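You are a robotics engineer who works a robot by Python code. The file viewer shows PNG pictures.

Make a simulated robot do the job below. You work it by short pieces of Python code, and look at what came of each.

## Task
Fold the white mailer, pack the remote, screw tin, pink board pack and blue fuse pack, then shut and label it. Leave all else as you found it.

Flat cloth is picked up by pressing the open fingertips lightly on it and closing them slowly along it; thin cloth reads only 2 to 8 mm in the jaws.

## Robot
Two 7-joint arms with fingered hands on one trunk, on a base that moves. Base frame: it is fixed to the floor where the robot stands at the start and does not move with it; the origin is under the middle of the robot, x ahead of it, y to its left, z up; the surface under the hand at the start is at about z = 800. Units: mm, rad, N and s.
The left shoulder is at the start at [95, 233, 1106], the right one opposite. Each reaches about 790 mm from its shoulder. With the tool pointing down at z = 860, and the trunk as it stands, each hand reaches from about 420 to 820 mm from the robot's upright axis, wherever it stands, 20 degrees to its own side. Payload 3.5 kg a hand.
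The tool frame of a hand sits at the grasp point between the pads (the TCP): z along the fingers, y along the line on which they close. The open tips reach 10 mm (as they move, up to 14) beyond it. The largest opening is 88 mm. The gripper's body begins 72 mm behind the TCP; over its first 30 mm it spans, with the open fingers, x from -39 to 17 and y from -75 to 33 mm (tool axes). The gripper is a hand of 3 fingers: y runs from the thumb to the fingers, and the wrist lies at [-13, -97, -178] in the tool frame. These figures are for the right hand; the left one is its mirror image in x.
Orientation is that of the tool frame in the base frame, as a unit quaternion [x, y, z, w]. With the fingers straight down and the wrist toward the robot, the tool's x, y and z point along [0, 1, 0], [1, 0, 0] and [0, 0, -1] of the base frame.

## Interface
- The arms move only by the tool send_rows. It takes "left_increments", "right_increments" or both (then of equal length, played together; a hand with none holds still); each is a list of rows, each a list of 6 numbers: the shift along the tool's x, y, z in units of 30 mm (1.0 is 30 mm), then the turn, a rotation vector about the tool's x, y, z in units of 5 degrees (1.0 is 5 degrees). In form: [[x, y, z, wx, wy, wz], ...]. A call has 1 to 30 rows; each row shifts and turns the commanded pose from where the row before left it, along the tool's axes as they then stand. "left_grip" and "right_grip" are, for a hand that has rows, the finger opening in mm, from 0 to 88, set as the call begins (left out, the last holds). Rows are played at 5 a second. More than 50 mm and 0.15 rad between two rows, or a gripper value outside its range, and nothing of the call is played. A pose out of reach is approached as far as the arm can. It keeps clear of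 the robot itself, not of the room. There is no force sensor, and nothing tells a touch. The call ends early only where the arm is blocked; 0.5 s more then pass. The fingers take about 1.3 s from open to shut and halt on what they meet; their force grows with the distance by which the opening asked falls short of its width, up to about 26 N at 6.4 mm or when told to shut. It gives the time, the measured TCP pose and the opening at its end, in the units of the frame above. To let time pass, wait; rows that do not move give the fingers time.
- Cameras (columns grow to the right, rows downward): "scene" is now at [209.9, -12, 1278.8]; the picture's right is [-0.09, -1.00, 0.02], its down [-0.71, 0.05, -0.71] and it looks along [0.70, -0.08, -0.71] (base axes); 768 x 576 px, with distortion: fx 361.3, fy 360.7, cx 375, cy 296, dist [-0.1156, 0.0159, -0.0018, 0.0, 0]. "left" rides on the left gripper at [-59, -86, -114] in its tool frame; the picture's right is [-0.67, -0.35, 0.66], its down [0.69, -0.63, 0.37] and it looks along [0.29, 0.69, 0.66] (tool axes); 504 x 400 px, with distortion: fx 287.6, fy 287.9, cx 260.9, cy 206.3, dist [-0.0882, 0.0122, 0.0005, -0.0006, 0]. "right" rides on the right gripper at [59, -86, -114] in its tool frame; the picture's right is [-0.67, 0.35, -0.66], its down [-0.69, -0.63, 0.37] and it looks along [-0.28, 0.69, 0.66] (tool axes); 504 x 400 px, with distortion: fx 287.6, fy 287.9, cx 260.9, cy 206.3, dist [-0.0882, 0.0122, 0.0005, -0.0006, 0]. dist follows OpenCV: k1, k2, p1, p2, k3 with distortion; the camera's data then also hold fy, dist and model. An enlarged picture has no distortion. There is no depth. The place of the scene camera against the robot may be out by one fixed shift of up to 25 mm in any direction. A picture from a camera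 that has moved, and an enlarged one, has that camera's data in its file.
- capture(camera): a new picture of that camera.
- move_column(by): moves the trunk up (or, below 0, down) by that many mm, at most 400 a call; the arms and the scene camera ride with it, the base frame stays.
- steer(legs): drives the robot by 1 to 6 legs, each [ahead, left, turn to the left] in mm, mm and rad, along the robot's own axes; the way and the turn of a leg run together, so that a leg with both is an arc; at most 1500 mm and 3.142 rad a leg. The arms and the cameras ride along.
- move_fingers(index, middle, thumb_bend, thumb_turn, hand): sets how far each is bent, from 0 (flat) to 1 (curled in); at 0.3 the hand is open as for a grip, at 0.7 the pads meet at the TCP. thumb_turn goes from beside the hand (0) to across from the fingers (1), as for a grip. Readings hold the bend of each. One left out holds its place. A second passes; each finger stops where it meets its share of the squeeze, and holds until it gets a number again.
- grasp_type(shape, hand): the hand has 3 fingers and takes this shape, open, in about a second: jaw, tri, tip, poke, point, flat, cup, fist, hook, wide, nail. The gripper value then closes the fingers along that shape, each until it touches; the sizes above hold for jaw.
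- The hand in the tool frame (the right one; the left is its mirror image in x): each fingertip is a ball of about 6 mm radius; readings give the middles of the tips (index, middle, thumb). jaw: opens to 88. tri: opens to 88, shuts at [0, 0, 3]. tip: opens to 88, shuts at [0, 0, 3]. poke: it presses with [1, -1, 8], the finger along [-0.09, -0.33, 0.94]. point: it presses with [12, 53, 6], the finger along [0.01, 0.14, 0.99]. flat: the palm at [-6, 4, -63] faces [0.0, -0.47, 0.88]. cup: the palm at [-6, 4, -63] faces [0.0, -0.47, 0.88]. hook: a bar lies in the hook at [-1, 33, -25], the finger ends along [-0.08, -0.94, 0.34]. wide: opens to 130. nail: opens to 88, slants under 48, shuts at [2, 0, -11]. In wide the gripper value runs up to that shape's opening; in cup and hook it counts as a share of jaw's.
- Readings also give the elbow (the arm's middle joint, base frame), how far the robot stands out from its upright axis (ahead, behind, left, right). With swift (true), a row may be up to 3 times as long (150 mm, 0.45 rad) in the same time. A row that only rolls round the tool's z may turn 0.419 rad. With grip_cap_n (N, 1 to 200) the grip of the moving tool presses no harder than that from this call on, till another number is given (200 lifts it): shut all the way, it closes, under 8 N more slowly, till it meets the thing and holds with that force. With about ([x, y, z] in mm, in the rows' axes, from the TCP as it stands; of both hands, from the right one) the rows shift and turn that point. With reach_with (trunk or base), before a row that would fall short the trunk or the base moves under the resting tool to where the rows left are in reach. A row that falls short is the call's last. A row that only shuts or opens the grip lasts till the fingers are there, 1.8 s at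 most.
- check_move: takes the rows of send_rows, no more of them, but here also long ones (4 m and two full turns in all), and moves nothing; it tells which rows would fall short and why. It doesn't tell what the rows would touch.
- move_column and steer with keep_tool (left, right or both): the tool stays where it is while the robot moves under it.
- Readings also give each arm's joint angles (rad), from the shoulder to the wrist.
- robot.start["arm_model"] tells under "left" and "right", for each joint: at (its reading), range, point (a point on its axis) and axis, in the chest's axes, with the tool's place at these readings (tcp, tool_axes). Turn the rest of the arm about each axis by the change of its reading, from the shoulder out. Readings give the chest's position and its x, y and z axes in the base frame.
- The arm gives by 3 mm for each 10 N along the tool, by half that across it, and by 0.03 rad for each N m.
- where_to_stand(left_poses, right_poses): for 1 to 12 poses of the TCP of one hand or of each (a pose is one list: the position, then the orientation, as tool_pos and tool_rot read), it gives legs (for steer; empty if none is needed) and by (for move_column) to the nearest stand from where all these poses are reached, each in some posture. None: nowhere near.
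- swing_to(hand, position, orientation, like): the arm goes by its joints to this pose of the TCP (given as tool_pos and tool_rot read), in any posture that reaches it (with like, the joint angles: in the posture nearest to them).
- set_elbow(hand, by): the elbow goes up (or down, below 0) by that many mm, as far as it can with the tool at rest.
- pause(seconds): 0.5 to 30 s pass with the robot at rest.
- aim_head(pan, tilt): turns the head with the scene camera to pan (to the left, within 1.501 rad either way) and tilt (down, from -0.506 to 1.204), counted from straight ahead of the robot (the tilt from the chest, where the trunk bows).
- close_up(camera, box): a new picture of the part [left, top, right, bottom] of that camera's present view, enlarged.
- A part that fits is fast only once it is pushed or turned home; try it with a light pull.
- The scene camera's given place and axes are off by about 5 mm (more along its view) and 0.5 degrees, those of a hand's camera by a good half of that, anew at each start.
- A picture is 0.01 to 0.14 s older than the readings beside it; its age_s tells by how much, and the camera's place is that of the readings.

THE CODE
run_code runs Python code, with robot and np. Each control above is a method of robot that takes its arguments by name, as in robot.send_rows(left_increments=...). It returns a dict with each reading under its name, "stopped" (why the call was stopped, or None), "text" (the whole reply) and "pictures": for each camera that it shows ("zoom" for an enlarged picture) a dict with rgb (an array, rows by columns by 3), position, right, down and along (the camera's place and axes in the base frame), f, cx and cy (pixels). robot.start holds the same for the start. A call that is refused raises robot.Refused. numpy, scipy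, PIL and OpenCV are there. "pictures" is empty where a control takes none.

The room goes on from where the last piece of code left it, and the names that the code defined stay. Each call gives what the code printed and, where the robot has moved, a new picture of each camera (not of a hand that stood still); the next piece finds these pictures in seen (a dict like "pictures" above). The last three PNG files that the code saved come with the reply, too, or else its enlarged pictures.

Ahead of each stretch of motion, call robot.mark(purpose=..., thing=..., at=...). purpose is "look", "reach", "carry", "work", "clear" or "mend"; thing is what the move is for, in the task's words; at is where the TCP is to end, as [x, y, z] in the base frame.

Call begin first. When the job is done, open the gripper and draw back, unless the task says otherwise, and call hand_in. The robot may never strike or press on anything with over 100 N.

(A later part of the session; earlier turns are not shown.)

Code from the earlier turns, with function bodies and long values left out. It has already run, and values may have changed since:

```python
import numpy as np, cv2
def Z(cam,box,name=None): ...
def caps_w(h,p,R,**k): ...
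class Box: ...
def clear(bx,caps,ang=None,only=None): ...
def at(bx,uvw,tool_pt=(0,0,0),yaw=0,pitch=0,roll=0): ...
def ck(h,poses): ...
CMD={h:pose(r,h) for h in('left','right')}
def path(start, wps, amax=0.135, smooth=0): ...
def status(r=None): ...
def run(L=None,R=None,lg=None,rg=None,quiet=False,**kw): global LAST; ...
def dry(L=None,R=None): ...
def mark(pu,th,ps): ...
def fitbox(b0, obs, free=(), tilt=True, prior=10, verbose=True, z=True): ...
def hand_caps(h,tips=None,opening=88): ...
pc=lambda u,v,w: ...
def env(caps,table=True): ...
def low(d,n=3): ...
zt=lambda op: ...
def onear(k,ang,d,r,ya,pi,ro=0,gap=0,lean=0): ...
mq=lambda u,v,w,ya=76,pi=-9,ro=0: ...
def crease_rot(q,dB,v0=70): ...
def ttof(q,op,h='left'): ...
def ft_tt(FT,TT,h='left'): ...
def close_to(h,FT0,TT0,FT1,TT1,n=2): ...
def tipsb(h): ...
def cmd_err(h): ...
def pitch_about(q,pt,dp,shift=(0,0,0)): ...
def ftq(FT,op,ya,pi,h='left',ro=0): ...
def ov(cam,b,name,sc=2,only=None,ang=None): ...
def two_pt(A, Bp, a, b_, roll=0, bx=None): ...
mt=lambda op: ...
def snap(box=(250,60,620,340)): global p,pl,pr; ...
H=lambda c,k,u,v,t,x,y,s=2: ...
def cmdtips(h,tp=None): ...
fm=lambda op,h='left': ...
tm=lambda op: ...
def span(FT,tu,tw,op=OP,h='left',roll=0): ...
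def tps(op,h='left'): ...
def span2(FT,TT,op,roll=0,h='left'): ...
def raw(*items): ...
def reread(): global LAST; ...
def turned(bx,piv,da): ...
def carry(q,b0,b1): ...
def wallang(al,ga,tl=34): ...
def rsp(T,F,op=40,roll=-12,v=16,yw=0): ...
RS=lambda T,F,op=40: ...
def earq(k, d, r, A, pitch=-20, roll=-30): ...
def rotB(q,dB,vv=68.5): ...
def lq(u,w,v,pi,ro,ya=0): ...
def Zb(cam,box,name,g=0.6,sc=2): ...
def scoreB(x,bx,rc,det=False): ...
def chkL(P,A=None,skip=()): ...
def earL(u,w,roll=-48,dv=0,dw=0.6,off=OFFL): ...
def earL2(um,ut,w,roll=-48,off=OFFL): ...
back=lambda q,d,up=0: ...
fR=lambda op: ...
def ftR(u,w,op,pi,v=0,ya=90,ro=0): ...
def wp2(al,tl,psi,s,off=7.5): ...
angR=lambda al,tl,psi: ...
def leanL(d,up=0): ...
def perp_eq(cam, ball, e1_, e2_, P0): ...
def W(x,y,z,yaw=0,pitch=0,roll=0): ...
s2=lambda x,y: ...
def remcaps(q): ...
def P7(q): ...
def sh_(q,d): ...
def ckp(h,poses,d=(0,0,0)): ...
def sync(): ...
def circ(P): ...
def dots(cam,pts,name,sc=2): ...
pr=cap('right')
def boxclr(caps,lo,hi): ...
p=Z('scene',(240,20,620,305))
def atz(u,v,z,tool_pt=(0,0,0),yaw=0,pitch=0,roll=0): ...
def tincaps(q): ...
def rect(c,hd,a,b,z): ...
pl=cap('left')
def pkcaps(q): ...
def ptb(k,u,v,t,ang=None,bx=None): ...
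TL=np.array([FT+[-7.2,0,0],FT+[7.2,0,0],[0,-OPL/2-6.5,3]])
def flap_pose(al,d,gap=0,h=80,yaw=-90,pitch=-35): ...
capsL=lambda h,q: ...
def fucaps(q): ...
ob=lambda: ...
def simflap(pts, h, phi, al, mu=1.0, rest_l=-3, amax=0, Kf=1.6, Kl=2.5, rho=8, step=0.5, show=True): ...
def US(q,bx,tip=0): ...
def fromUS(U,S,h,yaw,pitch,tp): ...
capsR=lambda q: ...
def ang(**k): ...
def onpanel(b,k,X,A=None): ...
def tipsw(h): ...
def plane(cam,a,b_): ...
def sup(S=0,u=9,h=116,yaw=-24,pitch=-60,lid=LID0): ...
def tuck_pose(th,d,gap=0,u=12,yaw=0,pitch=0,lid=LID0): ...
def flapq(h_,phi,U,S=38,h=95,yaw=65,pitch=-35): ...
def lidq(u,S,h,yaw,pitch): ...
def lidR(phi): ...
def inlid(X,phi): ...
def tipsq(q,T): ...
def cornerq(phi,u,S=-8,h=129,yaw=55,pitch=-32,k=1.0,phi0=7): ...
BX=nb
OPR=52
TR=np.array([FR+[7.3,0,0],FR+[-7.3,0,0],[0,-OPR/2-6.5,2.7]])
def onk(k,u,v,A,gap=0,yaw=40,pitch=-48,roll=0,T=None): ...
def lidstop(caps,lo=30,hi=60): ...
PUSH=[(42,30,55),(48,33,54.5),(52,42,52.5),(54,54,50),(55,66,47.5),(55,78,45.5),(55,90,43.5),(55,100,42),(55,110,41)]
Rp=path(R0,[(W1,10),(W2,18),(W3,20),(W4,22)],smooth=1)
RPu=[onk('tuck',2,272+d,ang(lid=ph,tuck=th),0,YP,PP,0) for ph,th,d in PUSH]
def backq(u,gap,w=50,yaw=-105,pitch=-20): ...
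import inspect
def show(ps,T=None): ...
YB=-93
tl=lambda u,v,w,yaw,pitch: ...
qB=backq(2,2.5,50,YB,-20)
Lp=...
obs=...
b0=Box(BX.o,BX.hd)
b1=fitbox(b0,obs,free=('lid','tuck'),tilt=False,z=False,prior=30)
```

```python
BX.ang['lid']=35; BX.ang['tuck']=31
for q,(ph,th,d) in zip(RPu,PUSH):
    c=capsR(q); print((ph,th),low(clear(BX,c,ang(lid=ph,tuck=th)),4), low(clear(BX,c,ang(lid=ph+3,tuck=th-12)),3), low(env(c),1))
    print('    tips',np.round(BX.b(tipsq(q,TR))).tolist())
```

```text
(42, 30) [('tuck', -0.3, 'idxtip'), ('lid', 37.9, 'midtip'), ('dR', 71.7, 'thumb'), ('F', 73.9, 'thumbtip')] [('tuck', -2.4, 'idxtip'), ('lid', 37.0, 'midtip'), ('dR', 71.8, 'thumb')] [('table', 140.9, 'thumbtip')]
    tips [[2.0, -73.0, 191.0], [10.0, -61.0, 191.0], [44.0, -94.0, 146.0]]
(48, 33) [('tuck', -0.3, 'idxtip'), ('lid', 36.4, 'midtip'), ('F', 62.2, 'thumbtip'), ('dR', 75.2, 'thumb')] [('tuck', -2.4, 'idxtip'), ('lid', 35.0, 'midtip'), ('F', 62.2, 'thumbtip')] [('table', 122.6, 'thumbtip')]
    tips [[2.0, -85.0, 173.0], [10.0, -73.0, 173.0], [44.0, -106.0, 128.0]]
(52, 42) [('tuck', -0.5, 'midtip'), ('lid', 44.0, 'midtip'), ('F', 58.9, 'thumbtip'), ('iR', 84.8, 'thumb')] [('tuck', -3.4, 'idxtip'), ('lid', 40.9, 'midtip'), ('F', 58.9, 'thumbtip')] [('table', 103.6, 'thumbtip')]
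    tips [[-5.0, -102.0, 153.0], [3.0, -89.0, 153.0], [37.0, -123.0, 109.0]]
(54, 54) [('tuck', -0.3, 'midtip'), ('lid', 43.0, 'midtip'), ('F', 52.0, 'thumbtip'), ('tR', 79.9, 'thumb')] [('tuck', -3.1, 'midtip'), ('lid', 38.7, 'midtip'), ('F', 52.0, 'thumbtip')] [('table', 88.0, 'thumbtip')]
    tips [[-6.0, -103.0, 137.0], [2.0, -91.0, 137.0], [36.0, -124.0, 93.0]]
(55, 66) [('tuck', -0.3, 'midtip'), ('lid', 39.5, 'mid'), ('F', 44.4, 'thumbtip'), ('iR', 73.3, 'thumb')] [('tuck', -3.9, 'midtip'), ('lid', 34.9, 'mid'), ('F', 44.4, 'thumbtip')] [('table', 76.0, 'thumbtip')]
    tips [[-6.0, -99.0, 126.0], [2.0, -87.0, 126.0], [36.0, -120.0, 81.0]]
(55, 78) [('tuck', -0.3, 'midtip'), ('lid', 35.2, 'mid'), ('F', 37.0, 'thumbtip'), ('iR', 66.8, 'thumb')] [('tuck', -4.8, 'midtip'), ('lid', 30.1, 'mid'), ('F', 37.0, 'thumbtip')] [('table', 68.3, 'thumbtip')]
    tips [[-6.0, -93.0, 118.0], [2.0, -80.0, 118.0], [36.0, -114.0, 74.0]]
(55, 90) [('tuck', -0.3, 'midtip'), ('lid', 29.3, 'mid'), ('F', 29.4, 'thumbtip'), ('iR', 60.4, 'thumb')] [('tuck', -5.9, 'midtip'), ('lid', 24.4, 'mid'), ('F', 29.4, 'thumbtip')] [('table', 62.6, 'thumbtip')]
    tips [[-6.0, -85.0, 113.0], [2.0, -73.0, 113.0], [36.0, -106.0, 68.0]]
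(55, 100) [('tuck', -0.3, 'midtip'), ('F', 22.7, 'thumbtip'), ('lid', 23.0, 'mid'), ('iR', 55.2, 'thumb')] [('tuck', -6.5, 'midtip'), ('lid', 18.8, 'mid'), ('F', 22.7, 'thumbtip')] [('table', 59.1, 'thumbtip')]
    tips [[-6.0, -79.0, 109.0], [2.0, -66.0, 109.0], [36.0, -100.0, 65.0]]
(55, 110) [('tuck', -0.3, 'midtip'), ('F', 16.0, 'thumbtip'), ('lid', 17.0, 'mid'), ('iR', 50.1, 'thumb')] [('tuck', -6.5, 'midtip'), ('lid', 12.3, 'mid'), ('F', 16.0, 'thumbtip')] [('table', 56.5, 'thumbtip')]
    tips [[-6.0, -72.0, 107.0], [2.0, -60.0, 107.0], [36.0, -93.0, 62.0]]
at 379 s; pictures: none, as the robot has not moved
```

```python
ps=path(CMD['right'],[(q,13 if i<4 else 8) for i,q in enumerate(RPu[:7])],smooth=1)
mark('work','white mailer: fold the tuck flap',RPu[6])
run(None,ps)
snap((240,50,620,335))
print(len(ps),BX.b(tipsw('right')),BX.b(tipsw('left')))
```

```text
left uvw [-36.9  84.7  41.6] err [-0.5 -1.7  1.5] rot(deg) [-0.1 -0.1 -0.2] open 69.1 [0.39, 0.39, 0.39, 0.98] tips [[-5.5, 40.4, 3.5], [10.6, 40.1, 3.7], [0.1, -40.8, 2.6]]
right uvw [ 18.1 -94.6  95.3] err [0.  0.2 2.3] rot(deg) [-0.1  0.   0. ] open 51.9 [0.47, 0.47, 0.46, 0.99] tips [[3.4, 31.6, 2.8], [-8.6, 31.4, 3.1], [0.1, -34.2, 2.6]]
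t 381.3 stopped None chest [39.4, -547.4, 1093.8]
11 [[  -4.2  -84.2  115.7]
 [   2.3  -74.1  115.3]
 [  36.8 -106.9   69.3]] [[  1.9  77.   52.2]
 [  2.6  93.1  51.9]
 [-74.3  86.8  25.2]]
at 381 s; pictures: scene, right, z1.png, z2.png, z3.png
```

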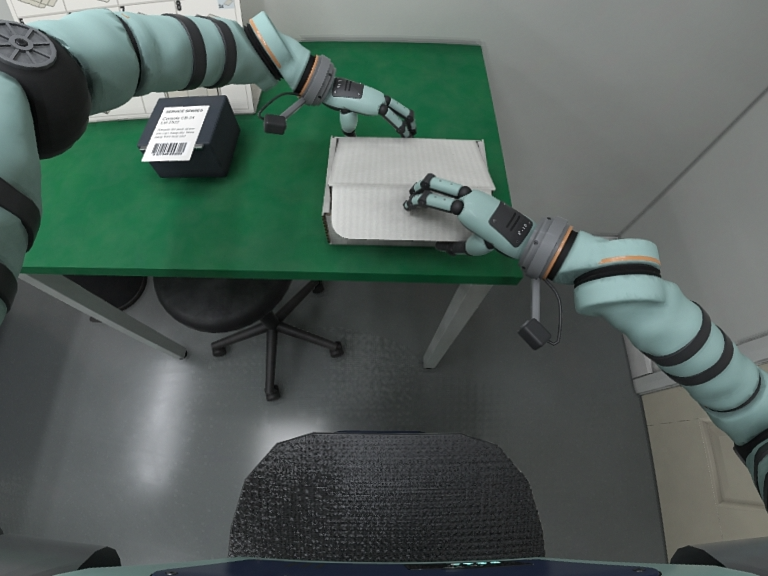

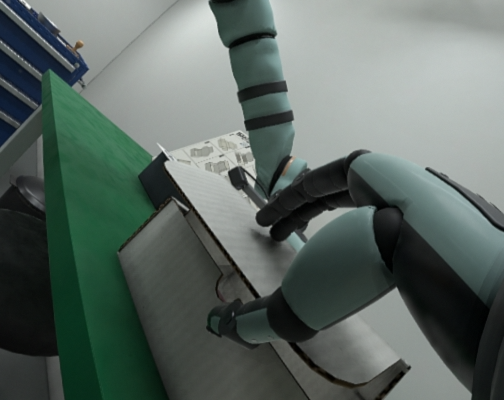

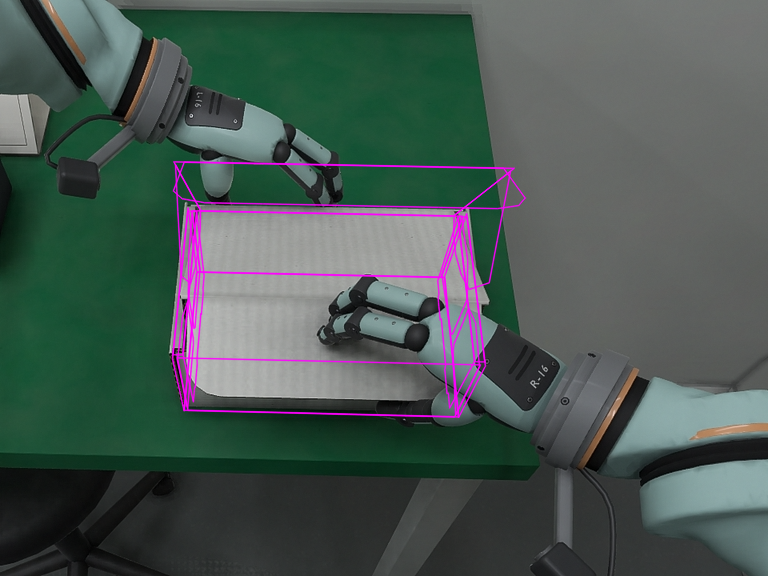

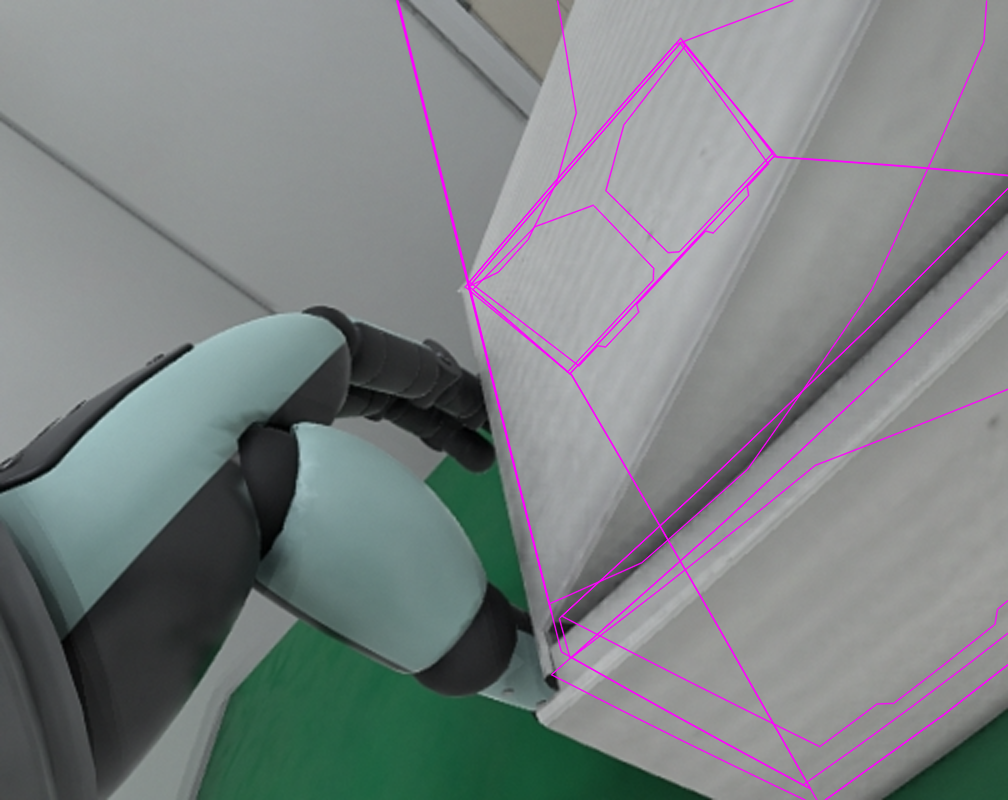

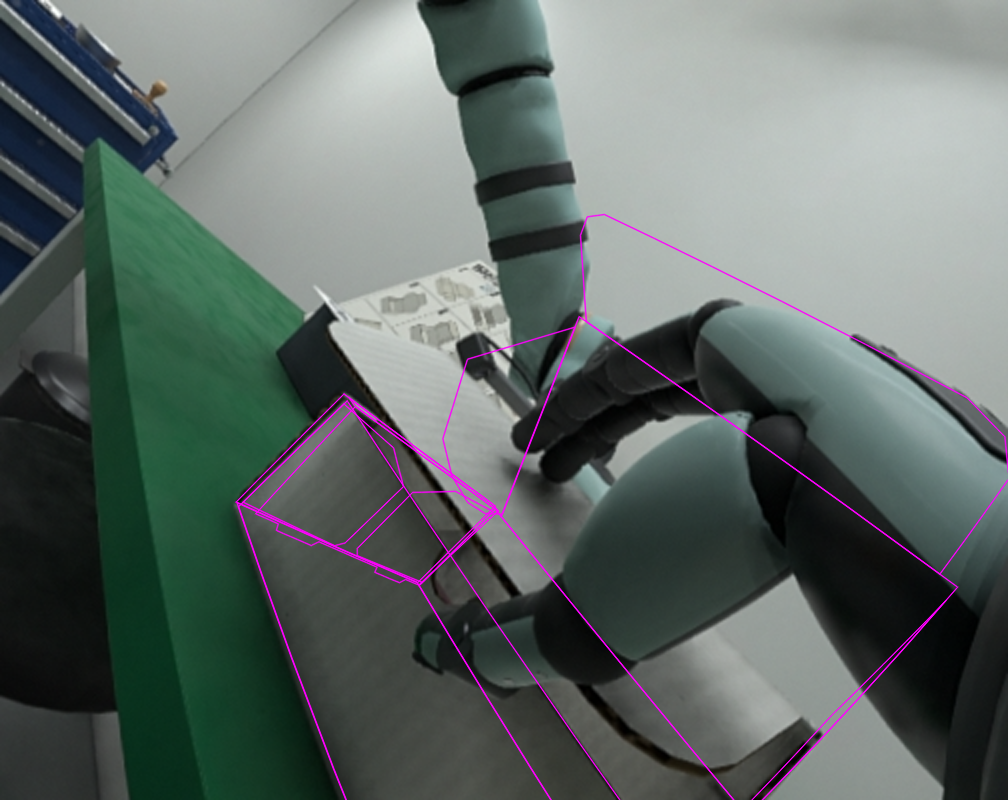

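```python
obs=[H(pr,'lid',98,272,1.5,815,728),H(pr,'F',-105,-138,1.5,345,395),H(pr,'oL',-108,-70.5,0,235,503),H(pr,'tuck',-74,336,1.5,332,333),H(pr,'tuck',74,336,1.5,650,748),
     H(p,'F',-105,-138,1.5,171,350,1),H(p,'oL',-108,-70.5,0,183,411,1),H(p,'tuck',-74,336,1.5,208,396,1),H(p,'lid',-98,272,1.5,184,296,1),H(p,'lid',98,272,1.5,487,303,1),H(p,'B',-105,138,1.5,186,204,1),H(p,'B',105,138,1.5,468,209,1)]
b0=Box(BX.o,BX.hd); b0.ang=ang(lid=65,tuck=60)
b1=fitbox(b0,obs,free=('lid','tuck'),tilt=False,z=False,prior=30)
ov(p,b1,'z1.png',1); ov(pr,b1,'z2.png'); ov(pl,b1,'z3.png')
print(onpanel(b1,'tuck',tipsw('right'))-[0,272,0]); print(b1.b(tipsw('left')))
```

```text
o [ 528.8 -583.9  802. ] rel [-1.2  3.2  0. ] hd -1.0 tilt [0. 0. 0.] {'oL': 90.0, 'tL': 90.0, 'iL': 90.0, 'F': 91.0, 'B': 91.0, 'eBR': 87.4, 'eFR': 87.0, 'lid': 69.1, 'dR': 90.0, 'oR': 90.0, 'eFL': 90.0, 'eBL': 90.0, 'tR': 90.0, 'iR': 90.0, 'dL': 90.0, 'tuck': 39.7}
res [ 0.2  3.6  1.5  2.1 12.   6.1  1.7  5.5  3.   2.   4.8  8.8]
[[-4.7 28.2 -9.3]
 [ 2.  18.9 -5.5]
 [35.8 66.  26.4]]
[[  4.6  73.7  52.2]
 [  5.6  89.7  51.9]
 [-71.4  85.   25.2]]
at 381 s; pictures: z1.png, z2.png, z3.png
```

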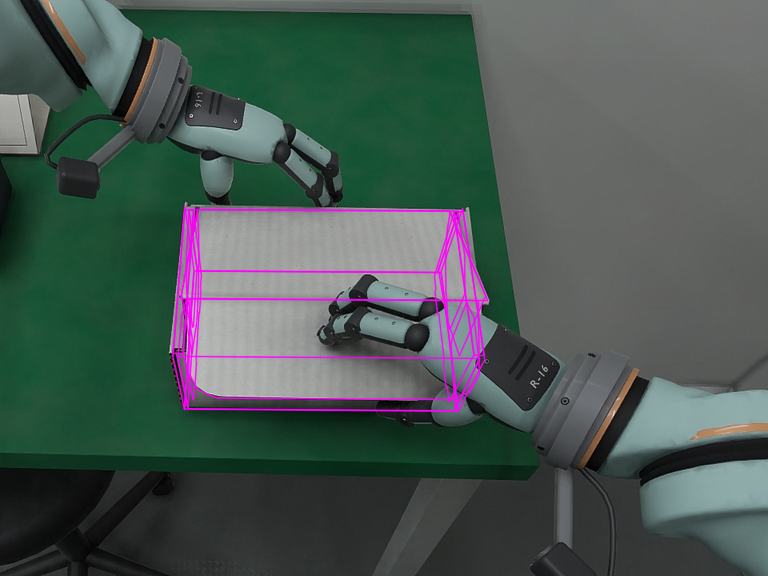

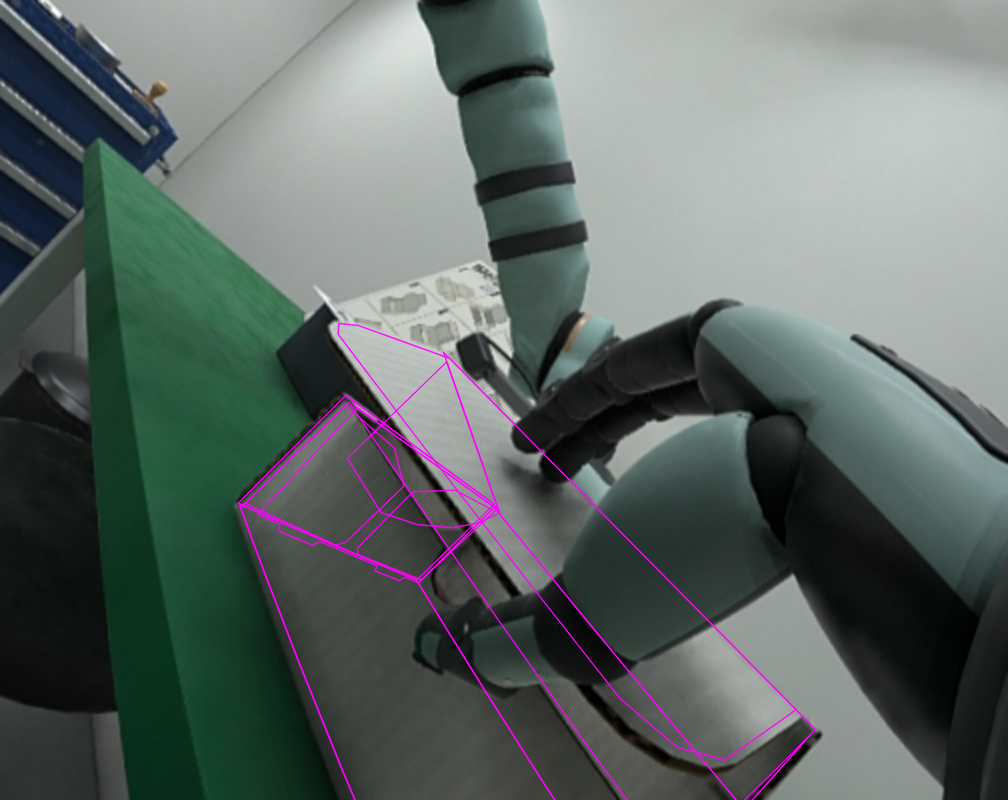

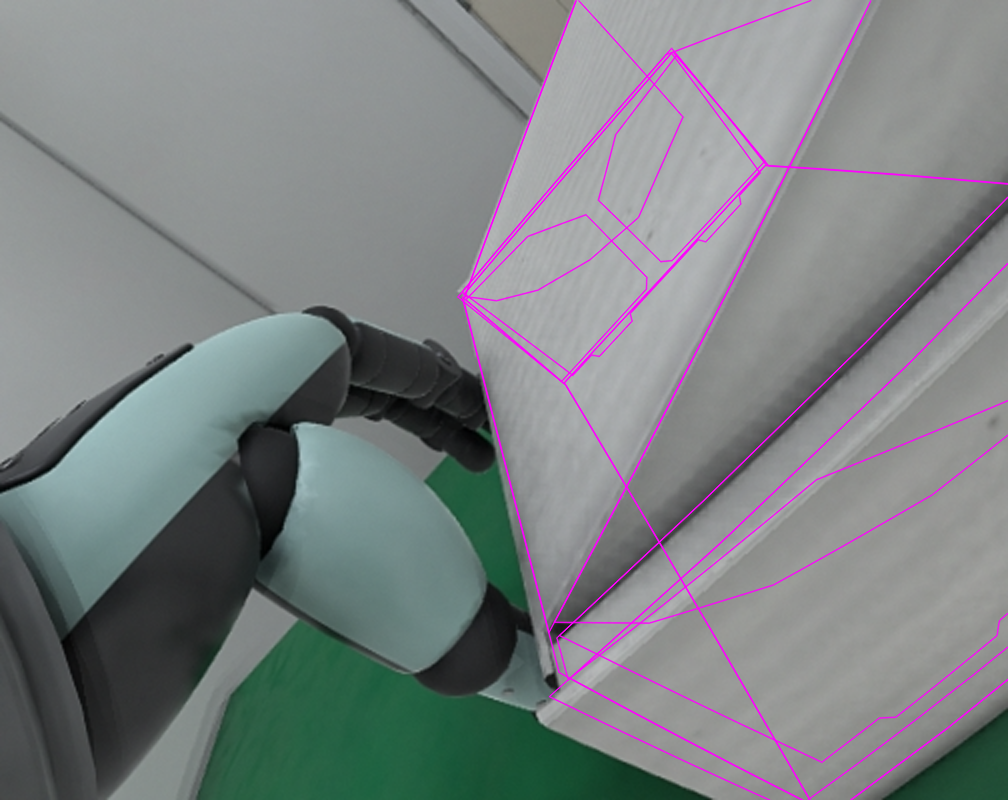

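```python
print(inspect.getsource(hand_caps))
import re
src=inspect.getsource(hand_caps)
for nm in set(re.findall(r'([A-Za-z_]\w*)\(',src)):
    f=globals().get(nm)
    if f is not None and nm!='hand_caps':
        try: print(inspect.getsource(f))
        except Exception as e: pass
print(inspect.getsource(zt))
z=Z('right',(200,100,420,300)); raw(z,'z1.png') if False else None
```

```text
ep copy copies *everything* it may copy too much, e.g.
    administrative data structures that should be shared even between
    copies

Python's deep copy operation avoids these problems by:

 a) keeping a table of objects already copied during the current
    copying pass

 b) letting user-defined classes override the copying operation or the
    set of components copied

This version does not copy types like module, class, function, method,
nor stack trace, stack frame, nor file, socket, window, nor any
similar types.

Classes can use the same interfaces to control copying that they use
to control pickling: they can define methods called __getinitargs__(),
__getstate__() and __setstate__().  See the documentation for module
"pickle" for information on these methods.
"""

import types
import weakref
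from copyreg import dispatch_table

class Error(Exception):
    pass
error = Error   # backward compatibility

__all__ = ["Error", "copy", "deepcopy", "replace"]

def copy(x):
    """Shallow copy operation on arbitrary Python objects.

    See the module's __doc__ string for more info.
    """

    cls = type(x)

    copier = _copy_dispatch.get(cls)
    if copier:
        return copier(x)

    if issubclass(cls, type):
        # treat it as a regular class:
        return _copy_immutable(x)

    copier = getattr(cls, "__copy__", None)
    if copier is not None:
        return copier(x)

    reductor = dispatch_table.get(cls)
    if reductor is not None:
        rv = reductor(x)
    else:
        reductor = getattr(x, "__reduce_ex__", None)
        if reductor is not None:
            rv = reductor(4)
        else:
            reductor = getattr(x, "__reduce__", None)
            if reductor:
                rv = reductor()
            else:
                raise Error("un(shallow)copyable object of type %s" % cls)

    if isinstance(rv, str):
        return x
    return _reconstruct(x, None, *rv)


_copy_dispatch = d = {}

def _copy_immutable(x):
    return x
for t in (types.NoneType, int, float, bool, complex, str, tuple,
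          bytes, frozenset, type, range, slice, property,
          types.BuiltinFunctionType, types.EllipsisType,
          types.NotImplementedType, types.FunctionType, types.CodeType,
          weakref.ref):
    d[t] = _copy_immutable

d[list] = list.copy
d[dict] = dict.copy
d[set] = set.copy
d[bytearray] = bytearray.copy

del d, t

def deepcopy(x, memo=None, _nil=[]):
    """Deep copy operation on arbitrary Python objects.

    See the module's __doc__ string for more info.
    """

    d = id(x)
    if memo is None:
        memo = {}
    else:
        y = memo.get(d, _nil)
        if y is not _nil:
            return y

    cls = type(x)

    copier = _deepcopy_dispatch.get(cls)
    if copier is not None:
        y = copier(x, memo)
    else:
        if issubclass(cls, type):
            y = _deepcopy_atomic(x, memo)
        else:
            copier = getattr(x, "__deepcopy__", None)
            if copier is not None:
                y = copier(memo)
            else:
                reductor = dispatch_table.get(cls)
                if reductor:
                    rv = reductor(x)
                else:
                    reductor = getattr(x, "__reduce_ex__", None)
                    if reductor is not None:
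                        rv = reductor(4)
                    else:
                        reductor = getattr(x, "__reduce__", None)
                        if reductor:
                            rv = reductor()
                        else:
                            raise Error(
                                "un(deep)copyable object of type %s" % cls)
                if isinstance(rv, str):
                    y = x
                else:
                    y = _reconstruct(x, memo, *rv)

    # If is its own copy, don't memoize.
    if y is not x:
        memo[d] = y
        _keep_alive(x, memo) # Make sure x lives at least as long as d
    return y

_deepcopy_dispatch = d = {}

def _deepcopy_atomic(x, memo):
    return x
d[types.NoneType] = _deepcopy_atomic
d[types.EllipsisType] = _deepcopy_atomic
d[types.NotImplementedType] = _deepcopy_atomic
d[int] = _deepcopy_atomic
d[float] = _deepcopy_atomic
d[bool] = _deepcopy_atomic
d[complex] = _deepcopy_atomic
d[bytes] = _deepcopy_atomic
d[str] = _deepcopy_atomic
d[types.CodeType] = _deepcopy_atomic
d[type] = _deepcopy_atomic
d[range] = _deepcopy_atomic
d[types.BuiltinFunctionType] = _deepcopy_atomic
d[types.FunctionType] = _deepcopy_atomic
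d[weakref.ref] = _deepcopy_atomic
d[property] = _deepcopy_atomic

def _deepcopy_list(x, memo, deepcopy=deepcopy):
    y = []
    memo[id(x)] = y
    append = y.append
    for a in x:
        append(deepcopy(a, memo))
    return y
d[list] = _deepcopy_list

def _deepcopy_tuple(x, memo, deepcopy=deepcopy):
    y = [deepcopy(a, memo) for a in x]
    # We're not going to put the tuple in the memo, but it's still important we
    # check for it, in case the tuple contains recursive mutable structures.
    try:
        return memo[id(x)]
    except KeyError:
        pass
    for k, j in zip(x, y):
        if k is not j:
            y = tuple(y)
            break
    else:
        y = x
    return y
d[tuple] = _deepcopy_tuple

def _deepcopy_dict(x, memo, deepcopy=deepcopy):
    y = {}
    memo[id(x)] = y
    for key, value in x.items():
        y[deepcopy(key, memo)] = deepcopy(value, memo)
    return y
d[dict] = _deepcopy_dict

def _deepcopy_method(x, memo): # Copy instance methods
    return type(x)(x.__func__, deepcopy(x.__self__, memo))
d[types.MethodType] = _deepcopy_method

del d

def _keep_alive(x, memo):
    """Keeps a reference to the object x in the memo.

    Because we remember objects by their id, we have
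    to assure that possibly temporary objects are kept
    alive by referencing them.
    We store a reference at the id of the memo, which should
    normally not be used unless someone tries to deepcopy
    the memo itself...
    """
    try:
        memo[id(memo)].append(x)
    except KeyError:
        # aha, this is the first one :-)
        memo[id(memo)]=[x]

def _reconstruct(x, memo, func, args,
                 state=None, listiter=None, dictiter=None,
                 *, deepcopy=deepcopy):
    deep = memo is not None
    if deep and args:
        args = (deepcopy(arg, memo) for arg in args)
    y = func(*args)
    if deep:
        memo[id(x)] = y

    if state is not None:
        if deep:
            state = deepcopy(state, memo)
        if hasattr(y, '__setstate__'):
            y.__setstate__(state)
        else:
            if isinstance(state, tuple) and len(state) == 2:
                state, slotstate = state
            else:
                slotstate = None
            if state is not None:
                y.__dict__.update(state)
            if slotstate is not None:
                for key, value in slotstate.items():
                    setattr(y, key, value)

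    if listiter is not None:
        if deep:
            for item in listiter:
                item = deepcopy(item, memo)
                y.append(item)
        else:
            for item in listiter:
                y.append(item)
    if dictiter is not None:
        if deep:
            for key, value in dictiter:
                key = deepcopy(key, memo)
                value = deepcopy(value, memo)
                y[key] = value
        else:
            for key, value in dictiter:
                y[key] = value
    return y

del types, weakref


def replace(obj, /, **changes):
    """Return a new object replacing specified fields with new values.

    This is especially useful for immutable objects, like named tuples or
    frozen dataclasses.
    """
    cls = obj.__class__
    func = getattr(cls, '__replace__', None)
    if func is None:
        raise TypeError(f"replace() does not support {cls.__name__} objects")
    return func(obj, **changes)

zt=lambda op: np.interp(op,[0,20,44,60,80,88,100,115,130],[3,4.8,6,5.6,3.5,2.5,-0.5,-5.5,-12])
at 381 s; pictures: 1286_zoom.png
```

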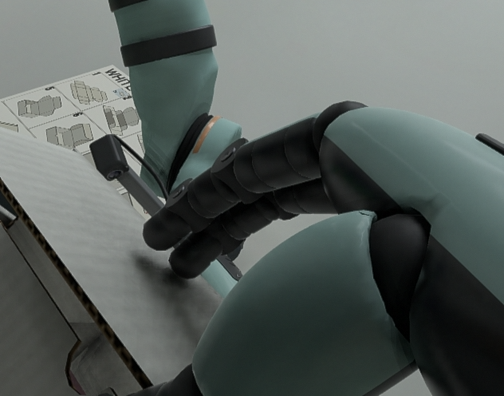

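```python
BX=Box(np.array([526.5,-584.5,802.]),-1.5); BX.ang=dict(b1.ang); BX.ang['tuck']=42
print('L tips',BX.b(tipsw('left'))[0],'R tips on tuck',onpanel(BX,'tuck',tipsw('right'))[:2]-[0,272,0])
def ftip(b,x):
    y=np.interp(b,[0.1,0.3,0.39,0.47,0.7],[70,49.5,40.2,31.6,6]); z=np.interp(y,[6,20,32,40,50,60,70],[3,4.2,3.6,3.4,2.4,-0.5,-5]); return np.array([x,y,z])
def mkT(bi,bm,bt=0.46):
    t=ftip(bt,0); return np.array([ftip(bi,4.5),ftip(bm,-9),[0,-t[1]-1,t[2]-1]])
def seg_contact(caps,names,A):
    cc=[c for c in caps if c[0] in names]; P=[];r=[];s=[]
    for nm,a,b,rr in cc:
        for t in np.linspace(0,1,max(1,int(np.linalg.norm(a-b)/1)+1)): P.append(a+(b-a)*t); r.append(rr)
    P=np.array(P);r=np.array(r);Q=onpanel(BX,'tuck',P,A); d=Q[:,1]-272; t=Q[:,2]
    cp=np.stack([np.clip(d,0,64),np.clip(t,0,3)],1); dv=np.stack([d,t],1)-cp; dd=np.linalg.norm(dv,axis=1); i=(dd-r).argmin()
    return dd[i]-r[i],cp[i],dv[i]/dd[i],P[i]
def hookq(ph,th,T,yaw,pitch,roll,u=0,verbose=False,M1=200):
    A=ang(lid=ph,tuck=th); out=None
    qf=lambda d: at(BX,ptb('tuck',u,272+d,-6.5,A),T[1],yaw,pitch,roll)
    for d in np.arange(63,10,-0.25):
        q=qf(d); c=caps_w('right',*q,tips=T); g,cp,n,P=seg_contact(c,('idx','idxtip'),A)
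        if g<=0: out=(q,d,cp,n,P,c); break
    if out is None: return None
    q,d,cp,n,P,c=out
    if verbose:
        # frictionless forces: index pushes along -n at cp, middle pushes +t at d
        M2=8*max(th-(0.76*max(th,70)-33)+9,5); s,co=np.sin(np.radians(th)),np.cos(np.radians(th))
        f=-n; a=np.array([[cp[0]*f[1],d],[(cp[0]+134*co)*f[1]+134*s*f[0],d+134*co]]); Fs=np.linalg.solve(a,[M2,M1])
        oth=[x for x in c if x[0] not in('idx','idxtip','midtip')]
        print((ph,th),'d',d,'idx normal(deg from head-on, + = on face)',round(np.degrees(np.arctan2(-n[1],n[0]))),'from tip',round(np.linalg.norm(P-tipsq(q,T)[0]),1),'F idx/mid',np.round(Fs,1),low(clear(BX,oth,A),2),'TCP',np.round(BX.b(q[0])))
    return q
for (bi,bm) in [(0.47,0.27),(0.55,0.3),(0.6,0.35)]:
    T=mkT(bi,bm); print('---',bi,bm)
    for ph,th,ro in [(50,35,0),(48,45,0),(46,55,0),(45,65,0),(44,75,0),(44,85,0),(44,95,0)]:
        hookq(ph,th,T,57,-45,ro,verbose=True)
```

```text
L tips [ 3.3 76.  52.2] R tips on tuck [[-4.6 25.7 -9.5]
 [ 2.  16.5 -5.4]]
--- 0.47 0.27
(50, 35) d 50.5 idx normal(deg from head-on, + = on face) -7 from tip 8.6 F idx/mid [5.6 4.6] [('tuck', 4.8, 'mid'), ('lid', 48.1, 'mid')] TCP [  27. -114.  129.]
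(48, 45) d 49.5 idx normal(deg from head-on, + = on face) 0 from tip 8.6 F idx/mid [6.2 5.5] [('tuck', 5.2, 'mid'), ('lid', 46.3, 'mid')] TCP [  27. -111.  126.]
(46, 55) d 48.25 idx normal(deg from head-on, + = on face) -23 from tip 0.0 F idx/mid [ 7.8 11.3] [('tuck', 5.6, 'mid'), ('lid', 44.1, 'mid')] TCP [  27. -106.  123.]
(45, 65) d 47.25 idx normal(deg from head-on, + = on face) 0 from tip 0.0 F idx/mid [6.1 9.1] [('tuck', 5.8, 'mid'), ('lid', 42.1, 'mid')] TCP [  27. -103.  117.]
(44, 75) d 45.75 idx normal(deg from head-on, + = on face) 16 from tip 0.0 F idx/mid [5.  8.5] [('tuck', 5.9, 'mid'), ('F', 36.7, 'thumbtip')] TCP [ 27. -98. 112.]
(44, 85) d 41.5 idx normal(deg from head-on, + = on face) 70 from tip 0.0 F idx/mid [ 8.5 -0.3] [('tuck', 5.7, 'mid'), ('F', 28.8, 'thumbtip')] TCP [ 27. -91. 108.]
--- 0.55 0.3
(50, 35) d 48.0 idx normal(deg from head-on, + = on face) -21 from tip 10.7 F idx/mid [7.2 7.4] [('tuck', 5.2, 'mid'), ('lid', 45.6, 'mid')] TCP [  26. -110.  132.]
(48, 45) d 47.25 idx normal(deg from head-on, + = on face) -9 from tip 8.6 F idx/mid [6.9 7.2] [('tuck', 5.6, 'mid'), ('lid', 44.0, 'mid')] TCP [  26. -108.  129.]
(46, 55) d 46.0 idx normal(deg from head-on, + = on face) 0 from tip 8.6 F idx/mid [6.7 7.6] [('tuck', 5.9, 'mid'), ('lid', 41.9, 'mid')] TCP [  26. -103.  126.]
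(45, 65) d 44.5 idx normal(deg from head-on, + = on face) 28 from tip 8.6 F idx/mid [6.5 5.3] [('tuck', 6.0, 'mid'), ('lid', 39.3, 'mid')] TCP [  26. -100.  121.]
(44, 75) d 42.0 idx normal(deg from head-on, + = on face) 0 from tip 0.0 F idx/mid [ 5.2 11.4] [('tuck', 6.1, 'mid'), ('F', 35.2, 'thumbtip')] TCP [ 26. -94. 117.]
(44, 85) d 39.5 idx normal(deg from head-on, + = on face) 46 from tip 0.0 F idx/mid [4.5 7.4] [('tuck', 5.9, 'mid'), ('F', 28.3, 'thumbtip')] TCP [ 26. -89. 112.]
--- 0.6 0.35
(50, 35) d 48.0 idx normal(deg from head-on, + = on face) -17 from tip 10.7 F idx/mid [6.8 6.6] [('tuck', 5.7, 'mid'), ('lid', 45.5, 'mid')] TCP [  23. -108.  136.]
(48, 45) d 47.25 idx normal(deg from head-on, + = on face) -5 from tip 8.7 F idx/mid [6.7 6.6] [('tuck', 6.0, 'mid'), ('lid', 43.8, 'mid')] TCP [  23. -106.  133.]
(46, 55) d 46.0 idx normal(deg from head-on, + = on face) 0 from tip 8.7 F idx/mid [6.7 7.6] [('tuck', 6.3, 'mid'), ('lid', 41.6, 'mid')] TCP [  23. -102.  130.]
(45, 65) d 44.25 idx normal(deg from head-on, + = on face) 32 from tip 8.7 F idx/mid [6.7 4.5] [('tuck', 6.4, 'mid'), ('lid', 38.7, 'mid')] TCP [ 23. -98. 125.]
(44, 75) d 41.75 idx normal(deg from head-on, + = on face) 0 from tip 0.0 F idx/mid [ 5.2 11.5] [('tuck', 6.3, 'mid'), ('lid', 35.2, 'mid')] TCP [ 23. -92. 121.]
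(44, 85) d 38.75 idx normal(deg from head-on, + = on face) 52 from tip 0.0 F idx/mid [5.1 6.3] [('tuck', 6.1, 'mid'), ('F', 28.7, 'thumbtip')] TCP [ 23. -87. 116.]
at 381 s; pictures: none, as the robot has not moved
```

```python
TH_=mkT(0.55,0.3)
idxq=lambda ph,th,d,gap=0: at(BX,ptb('tuck',0,272+d,-6.3-gap,ang(lid=ph,tuck=th)),TH_[0],57,-45,0)
qh=hookq(51,33,TH_,57,-45,0,u=2,verbose=True); qh=(qh[0]+BX.R@np.array([0,-5,0]),qh[1])
for q in [CMD['right'],idxq(63,36,44),idxq(57,33,62),qh]: print(np.round(BX.b(q[0]),1),np.round(BX.b(tipsq(q,TH_)),1).tolist())
print(ptb('tuck',0,336,0,ang(lid=57,tuck=33)),ptb('tuck',0,336,0,ang(lid=51,tuck=33)))
```

```text
(51, 33) d 48.0 idx normal(deg from head-on, + = on face) -16 from tip 11.7 F idx/mid [6.4 6. ] [('tuck', 5.1, 'mid'), ('lid', 45.8, 'mid')] TCP [  28. -111.  131.]
[ 17.5 -95.9  93. ] [[-0.8, -89.2, 106.2], [-8.1, -68.1, 126.3], [35.8, -108.1, 67.4]]
[  18.3 -102.8  115.1] [[0.0, -96.3, 128.3], [-7.6, -75.3, 148.4], [36.8, -114.8, 89.5]]
[  18.3 -113.5  134. ] [[-0.0, -107.0, 147.2], [-7.6, -85.9, 167.3], [36.8, -125.5, 108.4]]
[  27.9 -116.5  130.9] [[9.6, -109.9, 144.0], [2.0, -88.9, 164.1], [46.3, -128.4, 105.2]]
[   0.  -108.8  140.9] [   0.  -100.4  159.1]
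at 381 s; pictures: none, as the robot has not moved
```

```python
idxq=lambda ph,th,d,gap=0,u=7: at(BX,ptb('tuck',u,272+d,-6.3-gap,ang(lid=ph,tuck=th)),TH_[0],57,-45,0)
qe=idxq(55,32,70.5,-3)
print(BX.b(tipsq(qe,TH_)))
mark('mend','white mailer: catch the edge of the tuck flap',qe)
LAST=robot.move_fingers(index=0.55,middle=0.3,hand='right'); status()
ps=path(CMD['right'],[(idxq(63,36,44,u=3),12),(idxq(57,33,60),12),(qe,7)],smooth=1)
run(None,ps)
snap((240,50,620,335))
print(len(ps),BX.b(tipsw('right')),BX.b(tipsw('left')))
```

```text
[[   7.  -112.6  151.7]
 [  -0.6  -91.5  171.8]
 [  43.8 -131.1  112.9]]
left uvw [-35.5  84.5  41.3] err [-0.6 -1.3  1.2] rot(deg) [-0.2 -0.1 -0.1] open 68.0 [0.4, 0.39, 0.39, 0.98] tips [[-5.2, 40.0, 2.8], [10.6, 40.1, 3.7], [0.1, -40.8, 2.6]]
right uvw [ 18.5 -97.8  94.3] err [ 1.  -1.8  1.3] rot(deg) [ 0.2  0.4 -0. ] open 39.7 [0.6, 0.3, 0.45, 0.98] tips [[4.3, 18.2, 3.2], [-9.8, 50.3, 3.4], [1.1, -36.8, 2.2]]
t 382.6 stopped None chest [39.9, -547.2, 1093.7]
left uvw [-35.1  84.4  41.3] err [-0.2 -1.3  1.2] rot(deg) [-0.1 -0.1 -0.2] open 68.0 [0.39, 0.39, 0.39, 0.98] tips [[-6.5, 39.7, 3.4], [10.6, 40.1, 3.7], [0.1, -40.8, 2.6]]
right uvw [  27.4 -119.9  139.5] err [ 2.1 -0.8  1. ] rot(deg) [-0.  -0.  -0.1] open 41.2 [0.56, 0.3, 0.45, 0.99] tips [[4.7, 21.8, 2.8], [-9.8, 50.3, 3.4], [-0.4, -35.0, 2.1]]
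t 384.1 stopped None chest [40.8, -547.2, 1092.8]
5 [[  10.3 -114.3  152.9]
 [   1.   -91.   172.6]
 [  47.2 -132.3  113.3]] [[  2.8  75.3  51.7]
 [  4.4  92.4  51.6]
 [-72.5  87.   24.9]]
at 384 s; pictures: scene, right, z1.png, z2.png, z3.png
```

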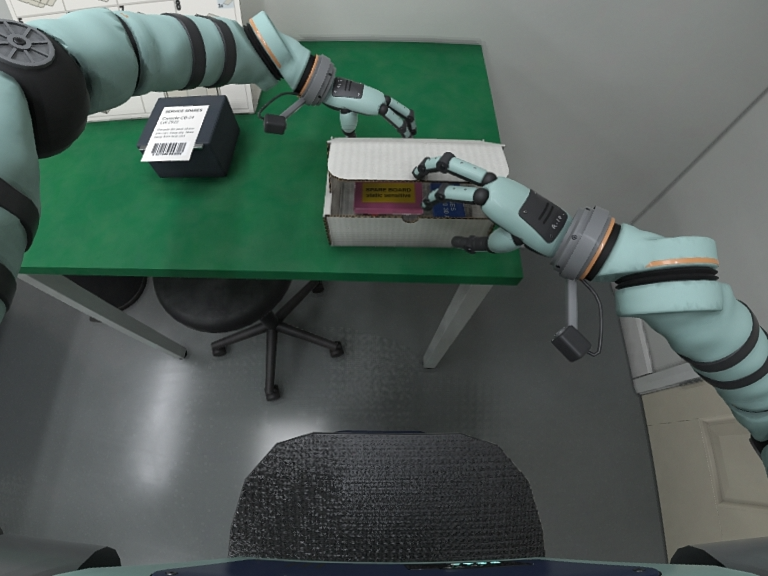

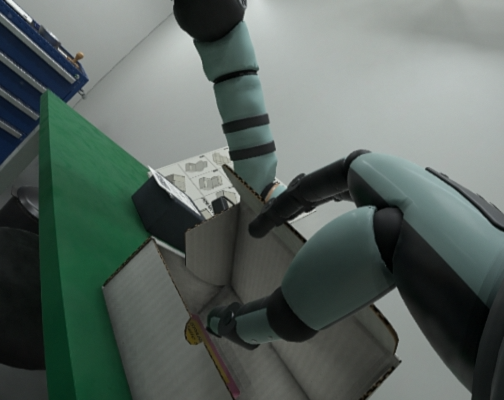

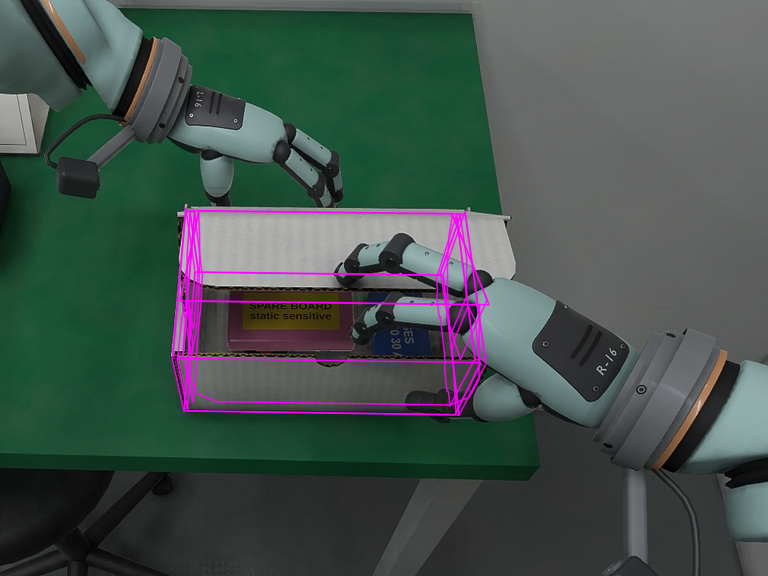

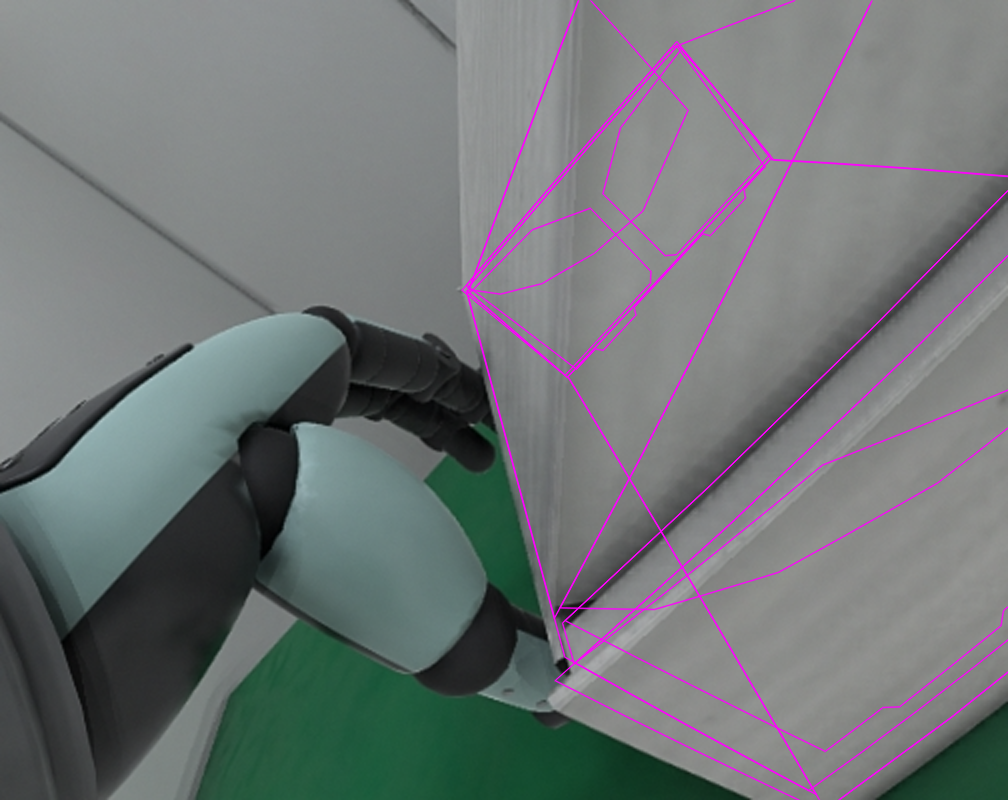

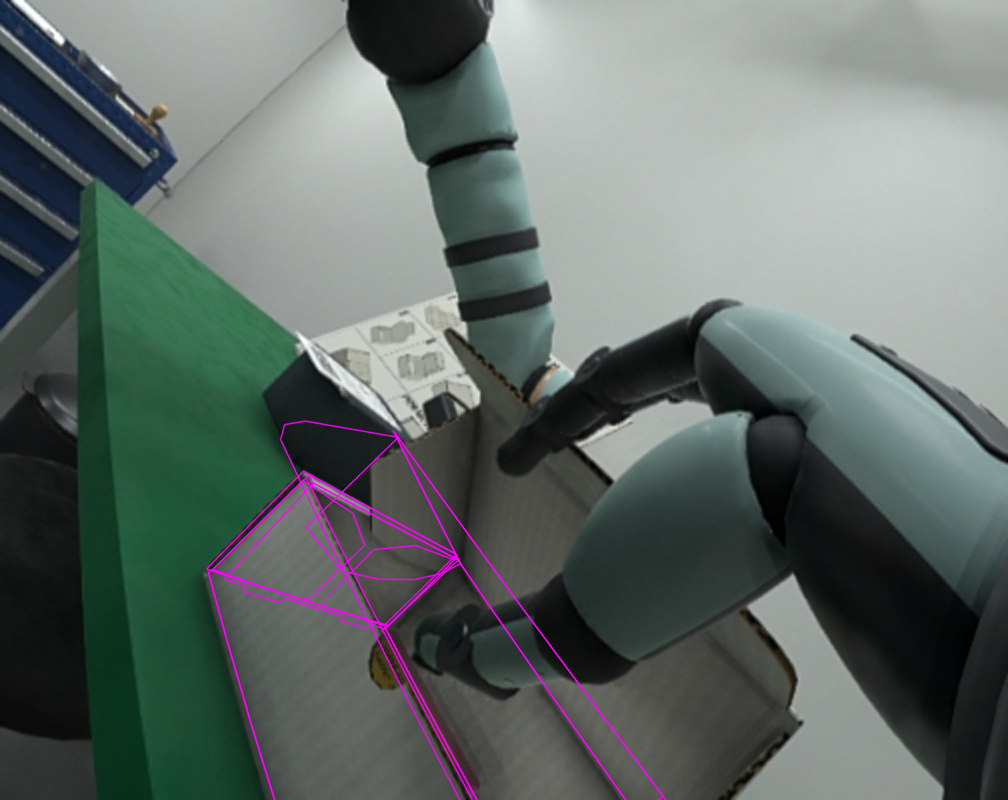

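```python
obs=[H(pr,'lid',98,272,1.5,799,722),H(pr,'F',-105,-138,1.5,304,472),H(pr,'oL',-108,-70.5,0,206,571),H(pr,'tuck',-74,336,1.5,449,331),H(pr,'tuck',74,336,1.5,752,617),
     H(p,'F',-105,-138,1.5,172,351,1),H(p,'oL',-108,-70.5,0,184,411,1),H(p,'tuck',-74,336,1.5,211,284,1),H(p,'lid',-98,272,1.5,179,214,1),H(p,'lid',98,272,1.5,509,218,1),H(p,'B',-105,138,1.5,186,205,1),H(p,'B',105,138,1.5,468,210,1)]
b0=Box(BX.o,BX.hd); b0.ang=ang(lid=48,tuck=32)
b1=fitbox(b0,obs,free=('lid','tuck'),tilt=False,z=False,prior=30)
print(onpanel(b1,'tuck',tipsw('right'))-[0,272,0]); print(b1.b(tipsw('left')))
BX.ang['lid']=b1.ang['lid'];BX.ang['tuck']=b1.ang['tuck']
TH_=np.array([[4.6,22,3.0],[-9.5,50,3.2],[0,-35,2.1]])
HK=[(48,34),(48,45),(47,55),(46,65),(45,75),(45,84)]
RH=[hookq(ph,th,TH_,57,-45,0,u=0,verbose=True) for ph,th in HK]
for q in RH: print(np.round(BX.b(tipsq(q,TH_))).tolist())
print(ck('right',RH))
```

```text
o [ 528.2 -586.3  802. ] rel [1.7 1.8 0. ] hd -1.0 tilt [0. 0. 0.] {'oL': 90.0, 'tL': 90.0, 'iL': 90.0, 'F': 91.0, 'B': 91.0, 'eBR': 87.4, 'eFR': 87.0, 'lid': 47.6, 'dR': 90.0, 'oR': 90.0, 'eFL': 90.0, 'eBL': 90.0, 'tR': 90.0, 'iR': 90.0, 'dL': 90.0, 'tuck': 30.4}
res [1.6 5.1 1.1 4.9 6.2 7.3 1.  0.9 1.5 0.5 5.7 5.7]
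[[ 7.5 82.  22.8]
 [-1.6 62.7 -1. ]
 [44.2 92.4 65.2]]
[[  1.8  73.5  51.7]
 [  3.5  90.6  51.6]
 [-73.4  85.9  24.9]]
(48, 34) d 46.75 idx normal(deg from head-on, + = on face) -21 from tip 11.6 F idx/mid [7.5 7.5] [('tuck', 4.9, 'mid'), ('lid', 44.8, 'mid')] TCP [  26. -106.  138.]
(48, 45) d 45.75 idx normal(deg from head-on, + = on face) -5 from tip 8.5 F idx/mid [6.9 6.7] [('tuck', 5.5, 'mid'), ('lid', 42.7, 'mid')] TCP [  26. -107.  129.]
(47, 55) d 44.5 idx normal(deg from head-on, + = on face) 4 from tip 8.5 F idx/mid [6.7 7.2] [('tuck', 5.8, 'mid'), ('lid', 40.5, 'mid')] TCP [  26. -104.  124.]
(46, 65) d 42.25 idx normal(deg from head-on, + = on face) 42 from tip 8.5 F idx/mid [7.4 2.7] [('tuck', 6.0, 'mid'), ('lid', 37.3, 'mid')] TCP [  26. -100.  119.]
(45, 75) d 40.75 idx normal(deg from head-on, + = on face) 12 from tip 0.0 F idx/mid [ 5.3 10.1] [('tuck', 6.1, 'mid'), ('lid', 34.7, 'mid')] TCP [ 26. -95. 115.]
(45, 84) d 36.25 idx normal(deg from head-on, + = on face) 69 from tip 0.0 F idx/mid [ 8.6 -0.5] [('tuck', 5.9, 'mid'), ('F', 28.9, 'thumbtip')] TCP [ 26. -89. 112.]
[[9.0, -100.0, 151.0], [-0.0, -78.0, 171.0], [46.0, -119.0, 112.0]]
[[9.0, -101.0, 143.0], [-0.0, -79.0, 162.0], [46.0, -120.0, 103.0]]
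[[9.0, -99.0, 137.0], [0.0, -76.0, 157.0], [46.0, -117.0, 98.0]]
[[9.0, -94.0, 133.0], [-0.0, -71.0, 152.0], [46.0, -112.0, 93.0]]
[[9.0, -89.0, 129.0], [-0.0, -67.0, 148.0], [46.0, -108.0, 89.0]]
[[9.0, -83.0, 126.0], [0.0, -60.0, 145.0], [46.0, -102.0, 86.0]]
every row is in reach
at 384 s; pictures: scene
```

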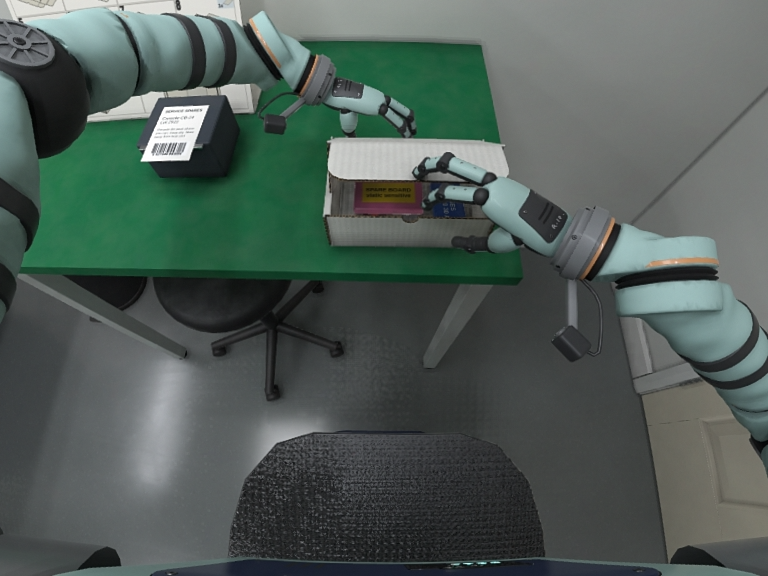

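```python
ps=path(CMD['right'],[(q,7) for q in RH],smooth=1)
mark('work','white mailer: fold the tuck flap',RH[-1])
run(None,ps)
snap((240,50,620,335))
print(len(ps),BX.b(tipsw('right')),BX.b(tipsw('left')))
```

```text
left uvw [-35.3  84.6  41.7] err [-0.4 -1.1  1.6] rot(deg) [-0.2 -0.1  0.1] open 69.5 [0.38, 0.39, 0.39, 0.98] tips [[-3.3, 40.5, 2.7], [10.6, 40.1, 3.7], [0.1, -40.8, 2.6]]
right uvw [ 27.  -89.8 114.6] err [ 0.6 -0.9  2.3] rot(deg) [0.7 0.1 0.1] open 43.2 [0.55, 0.32, 0.45, 0.99] tips [[6.1, 23.7, 1.7], [-8.0, 46.6, 5.2], [-0.4, -35.0, 2.1]]
t 386.0 stopped None chest [40.2, -547.5, 1093.8]
7 [[   8.6  -85.4  130.2]
 [   0.6  -63.6  144.2]
 [  46.7 -101.8   88.2]] [[  3.4  78.9  53.1]
 [  4.2  92.8  52. ]
 [-72.7  87.   25.3]]
at 386 s; pictures: scene, right, z1.png, z2.png, z3.png
```

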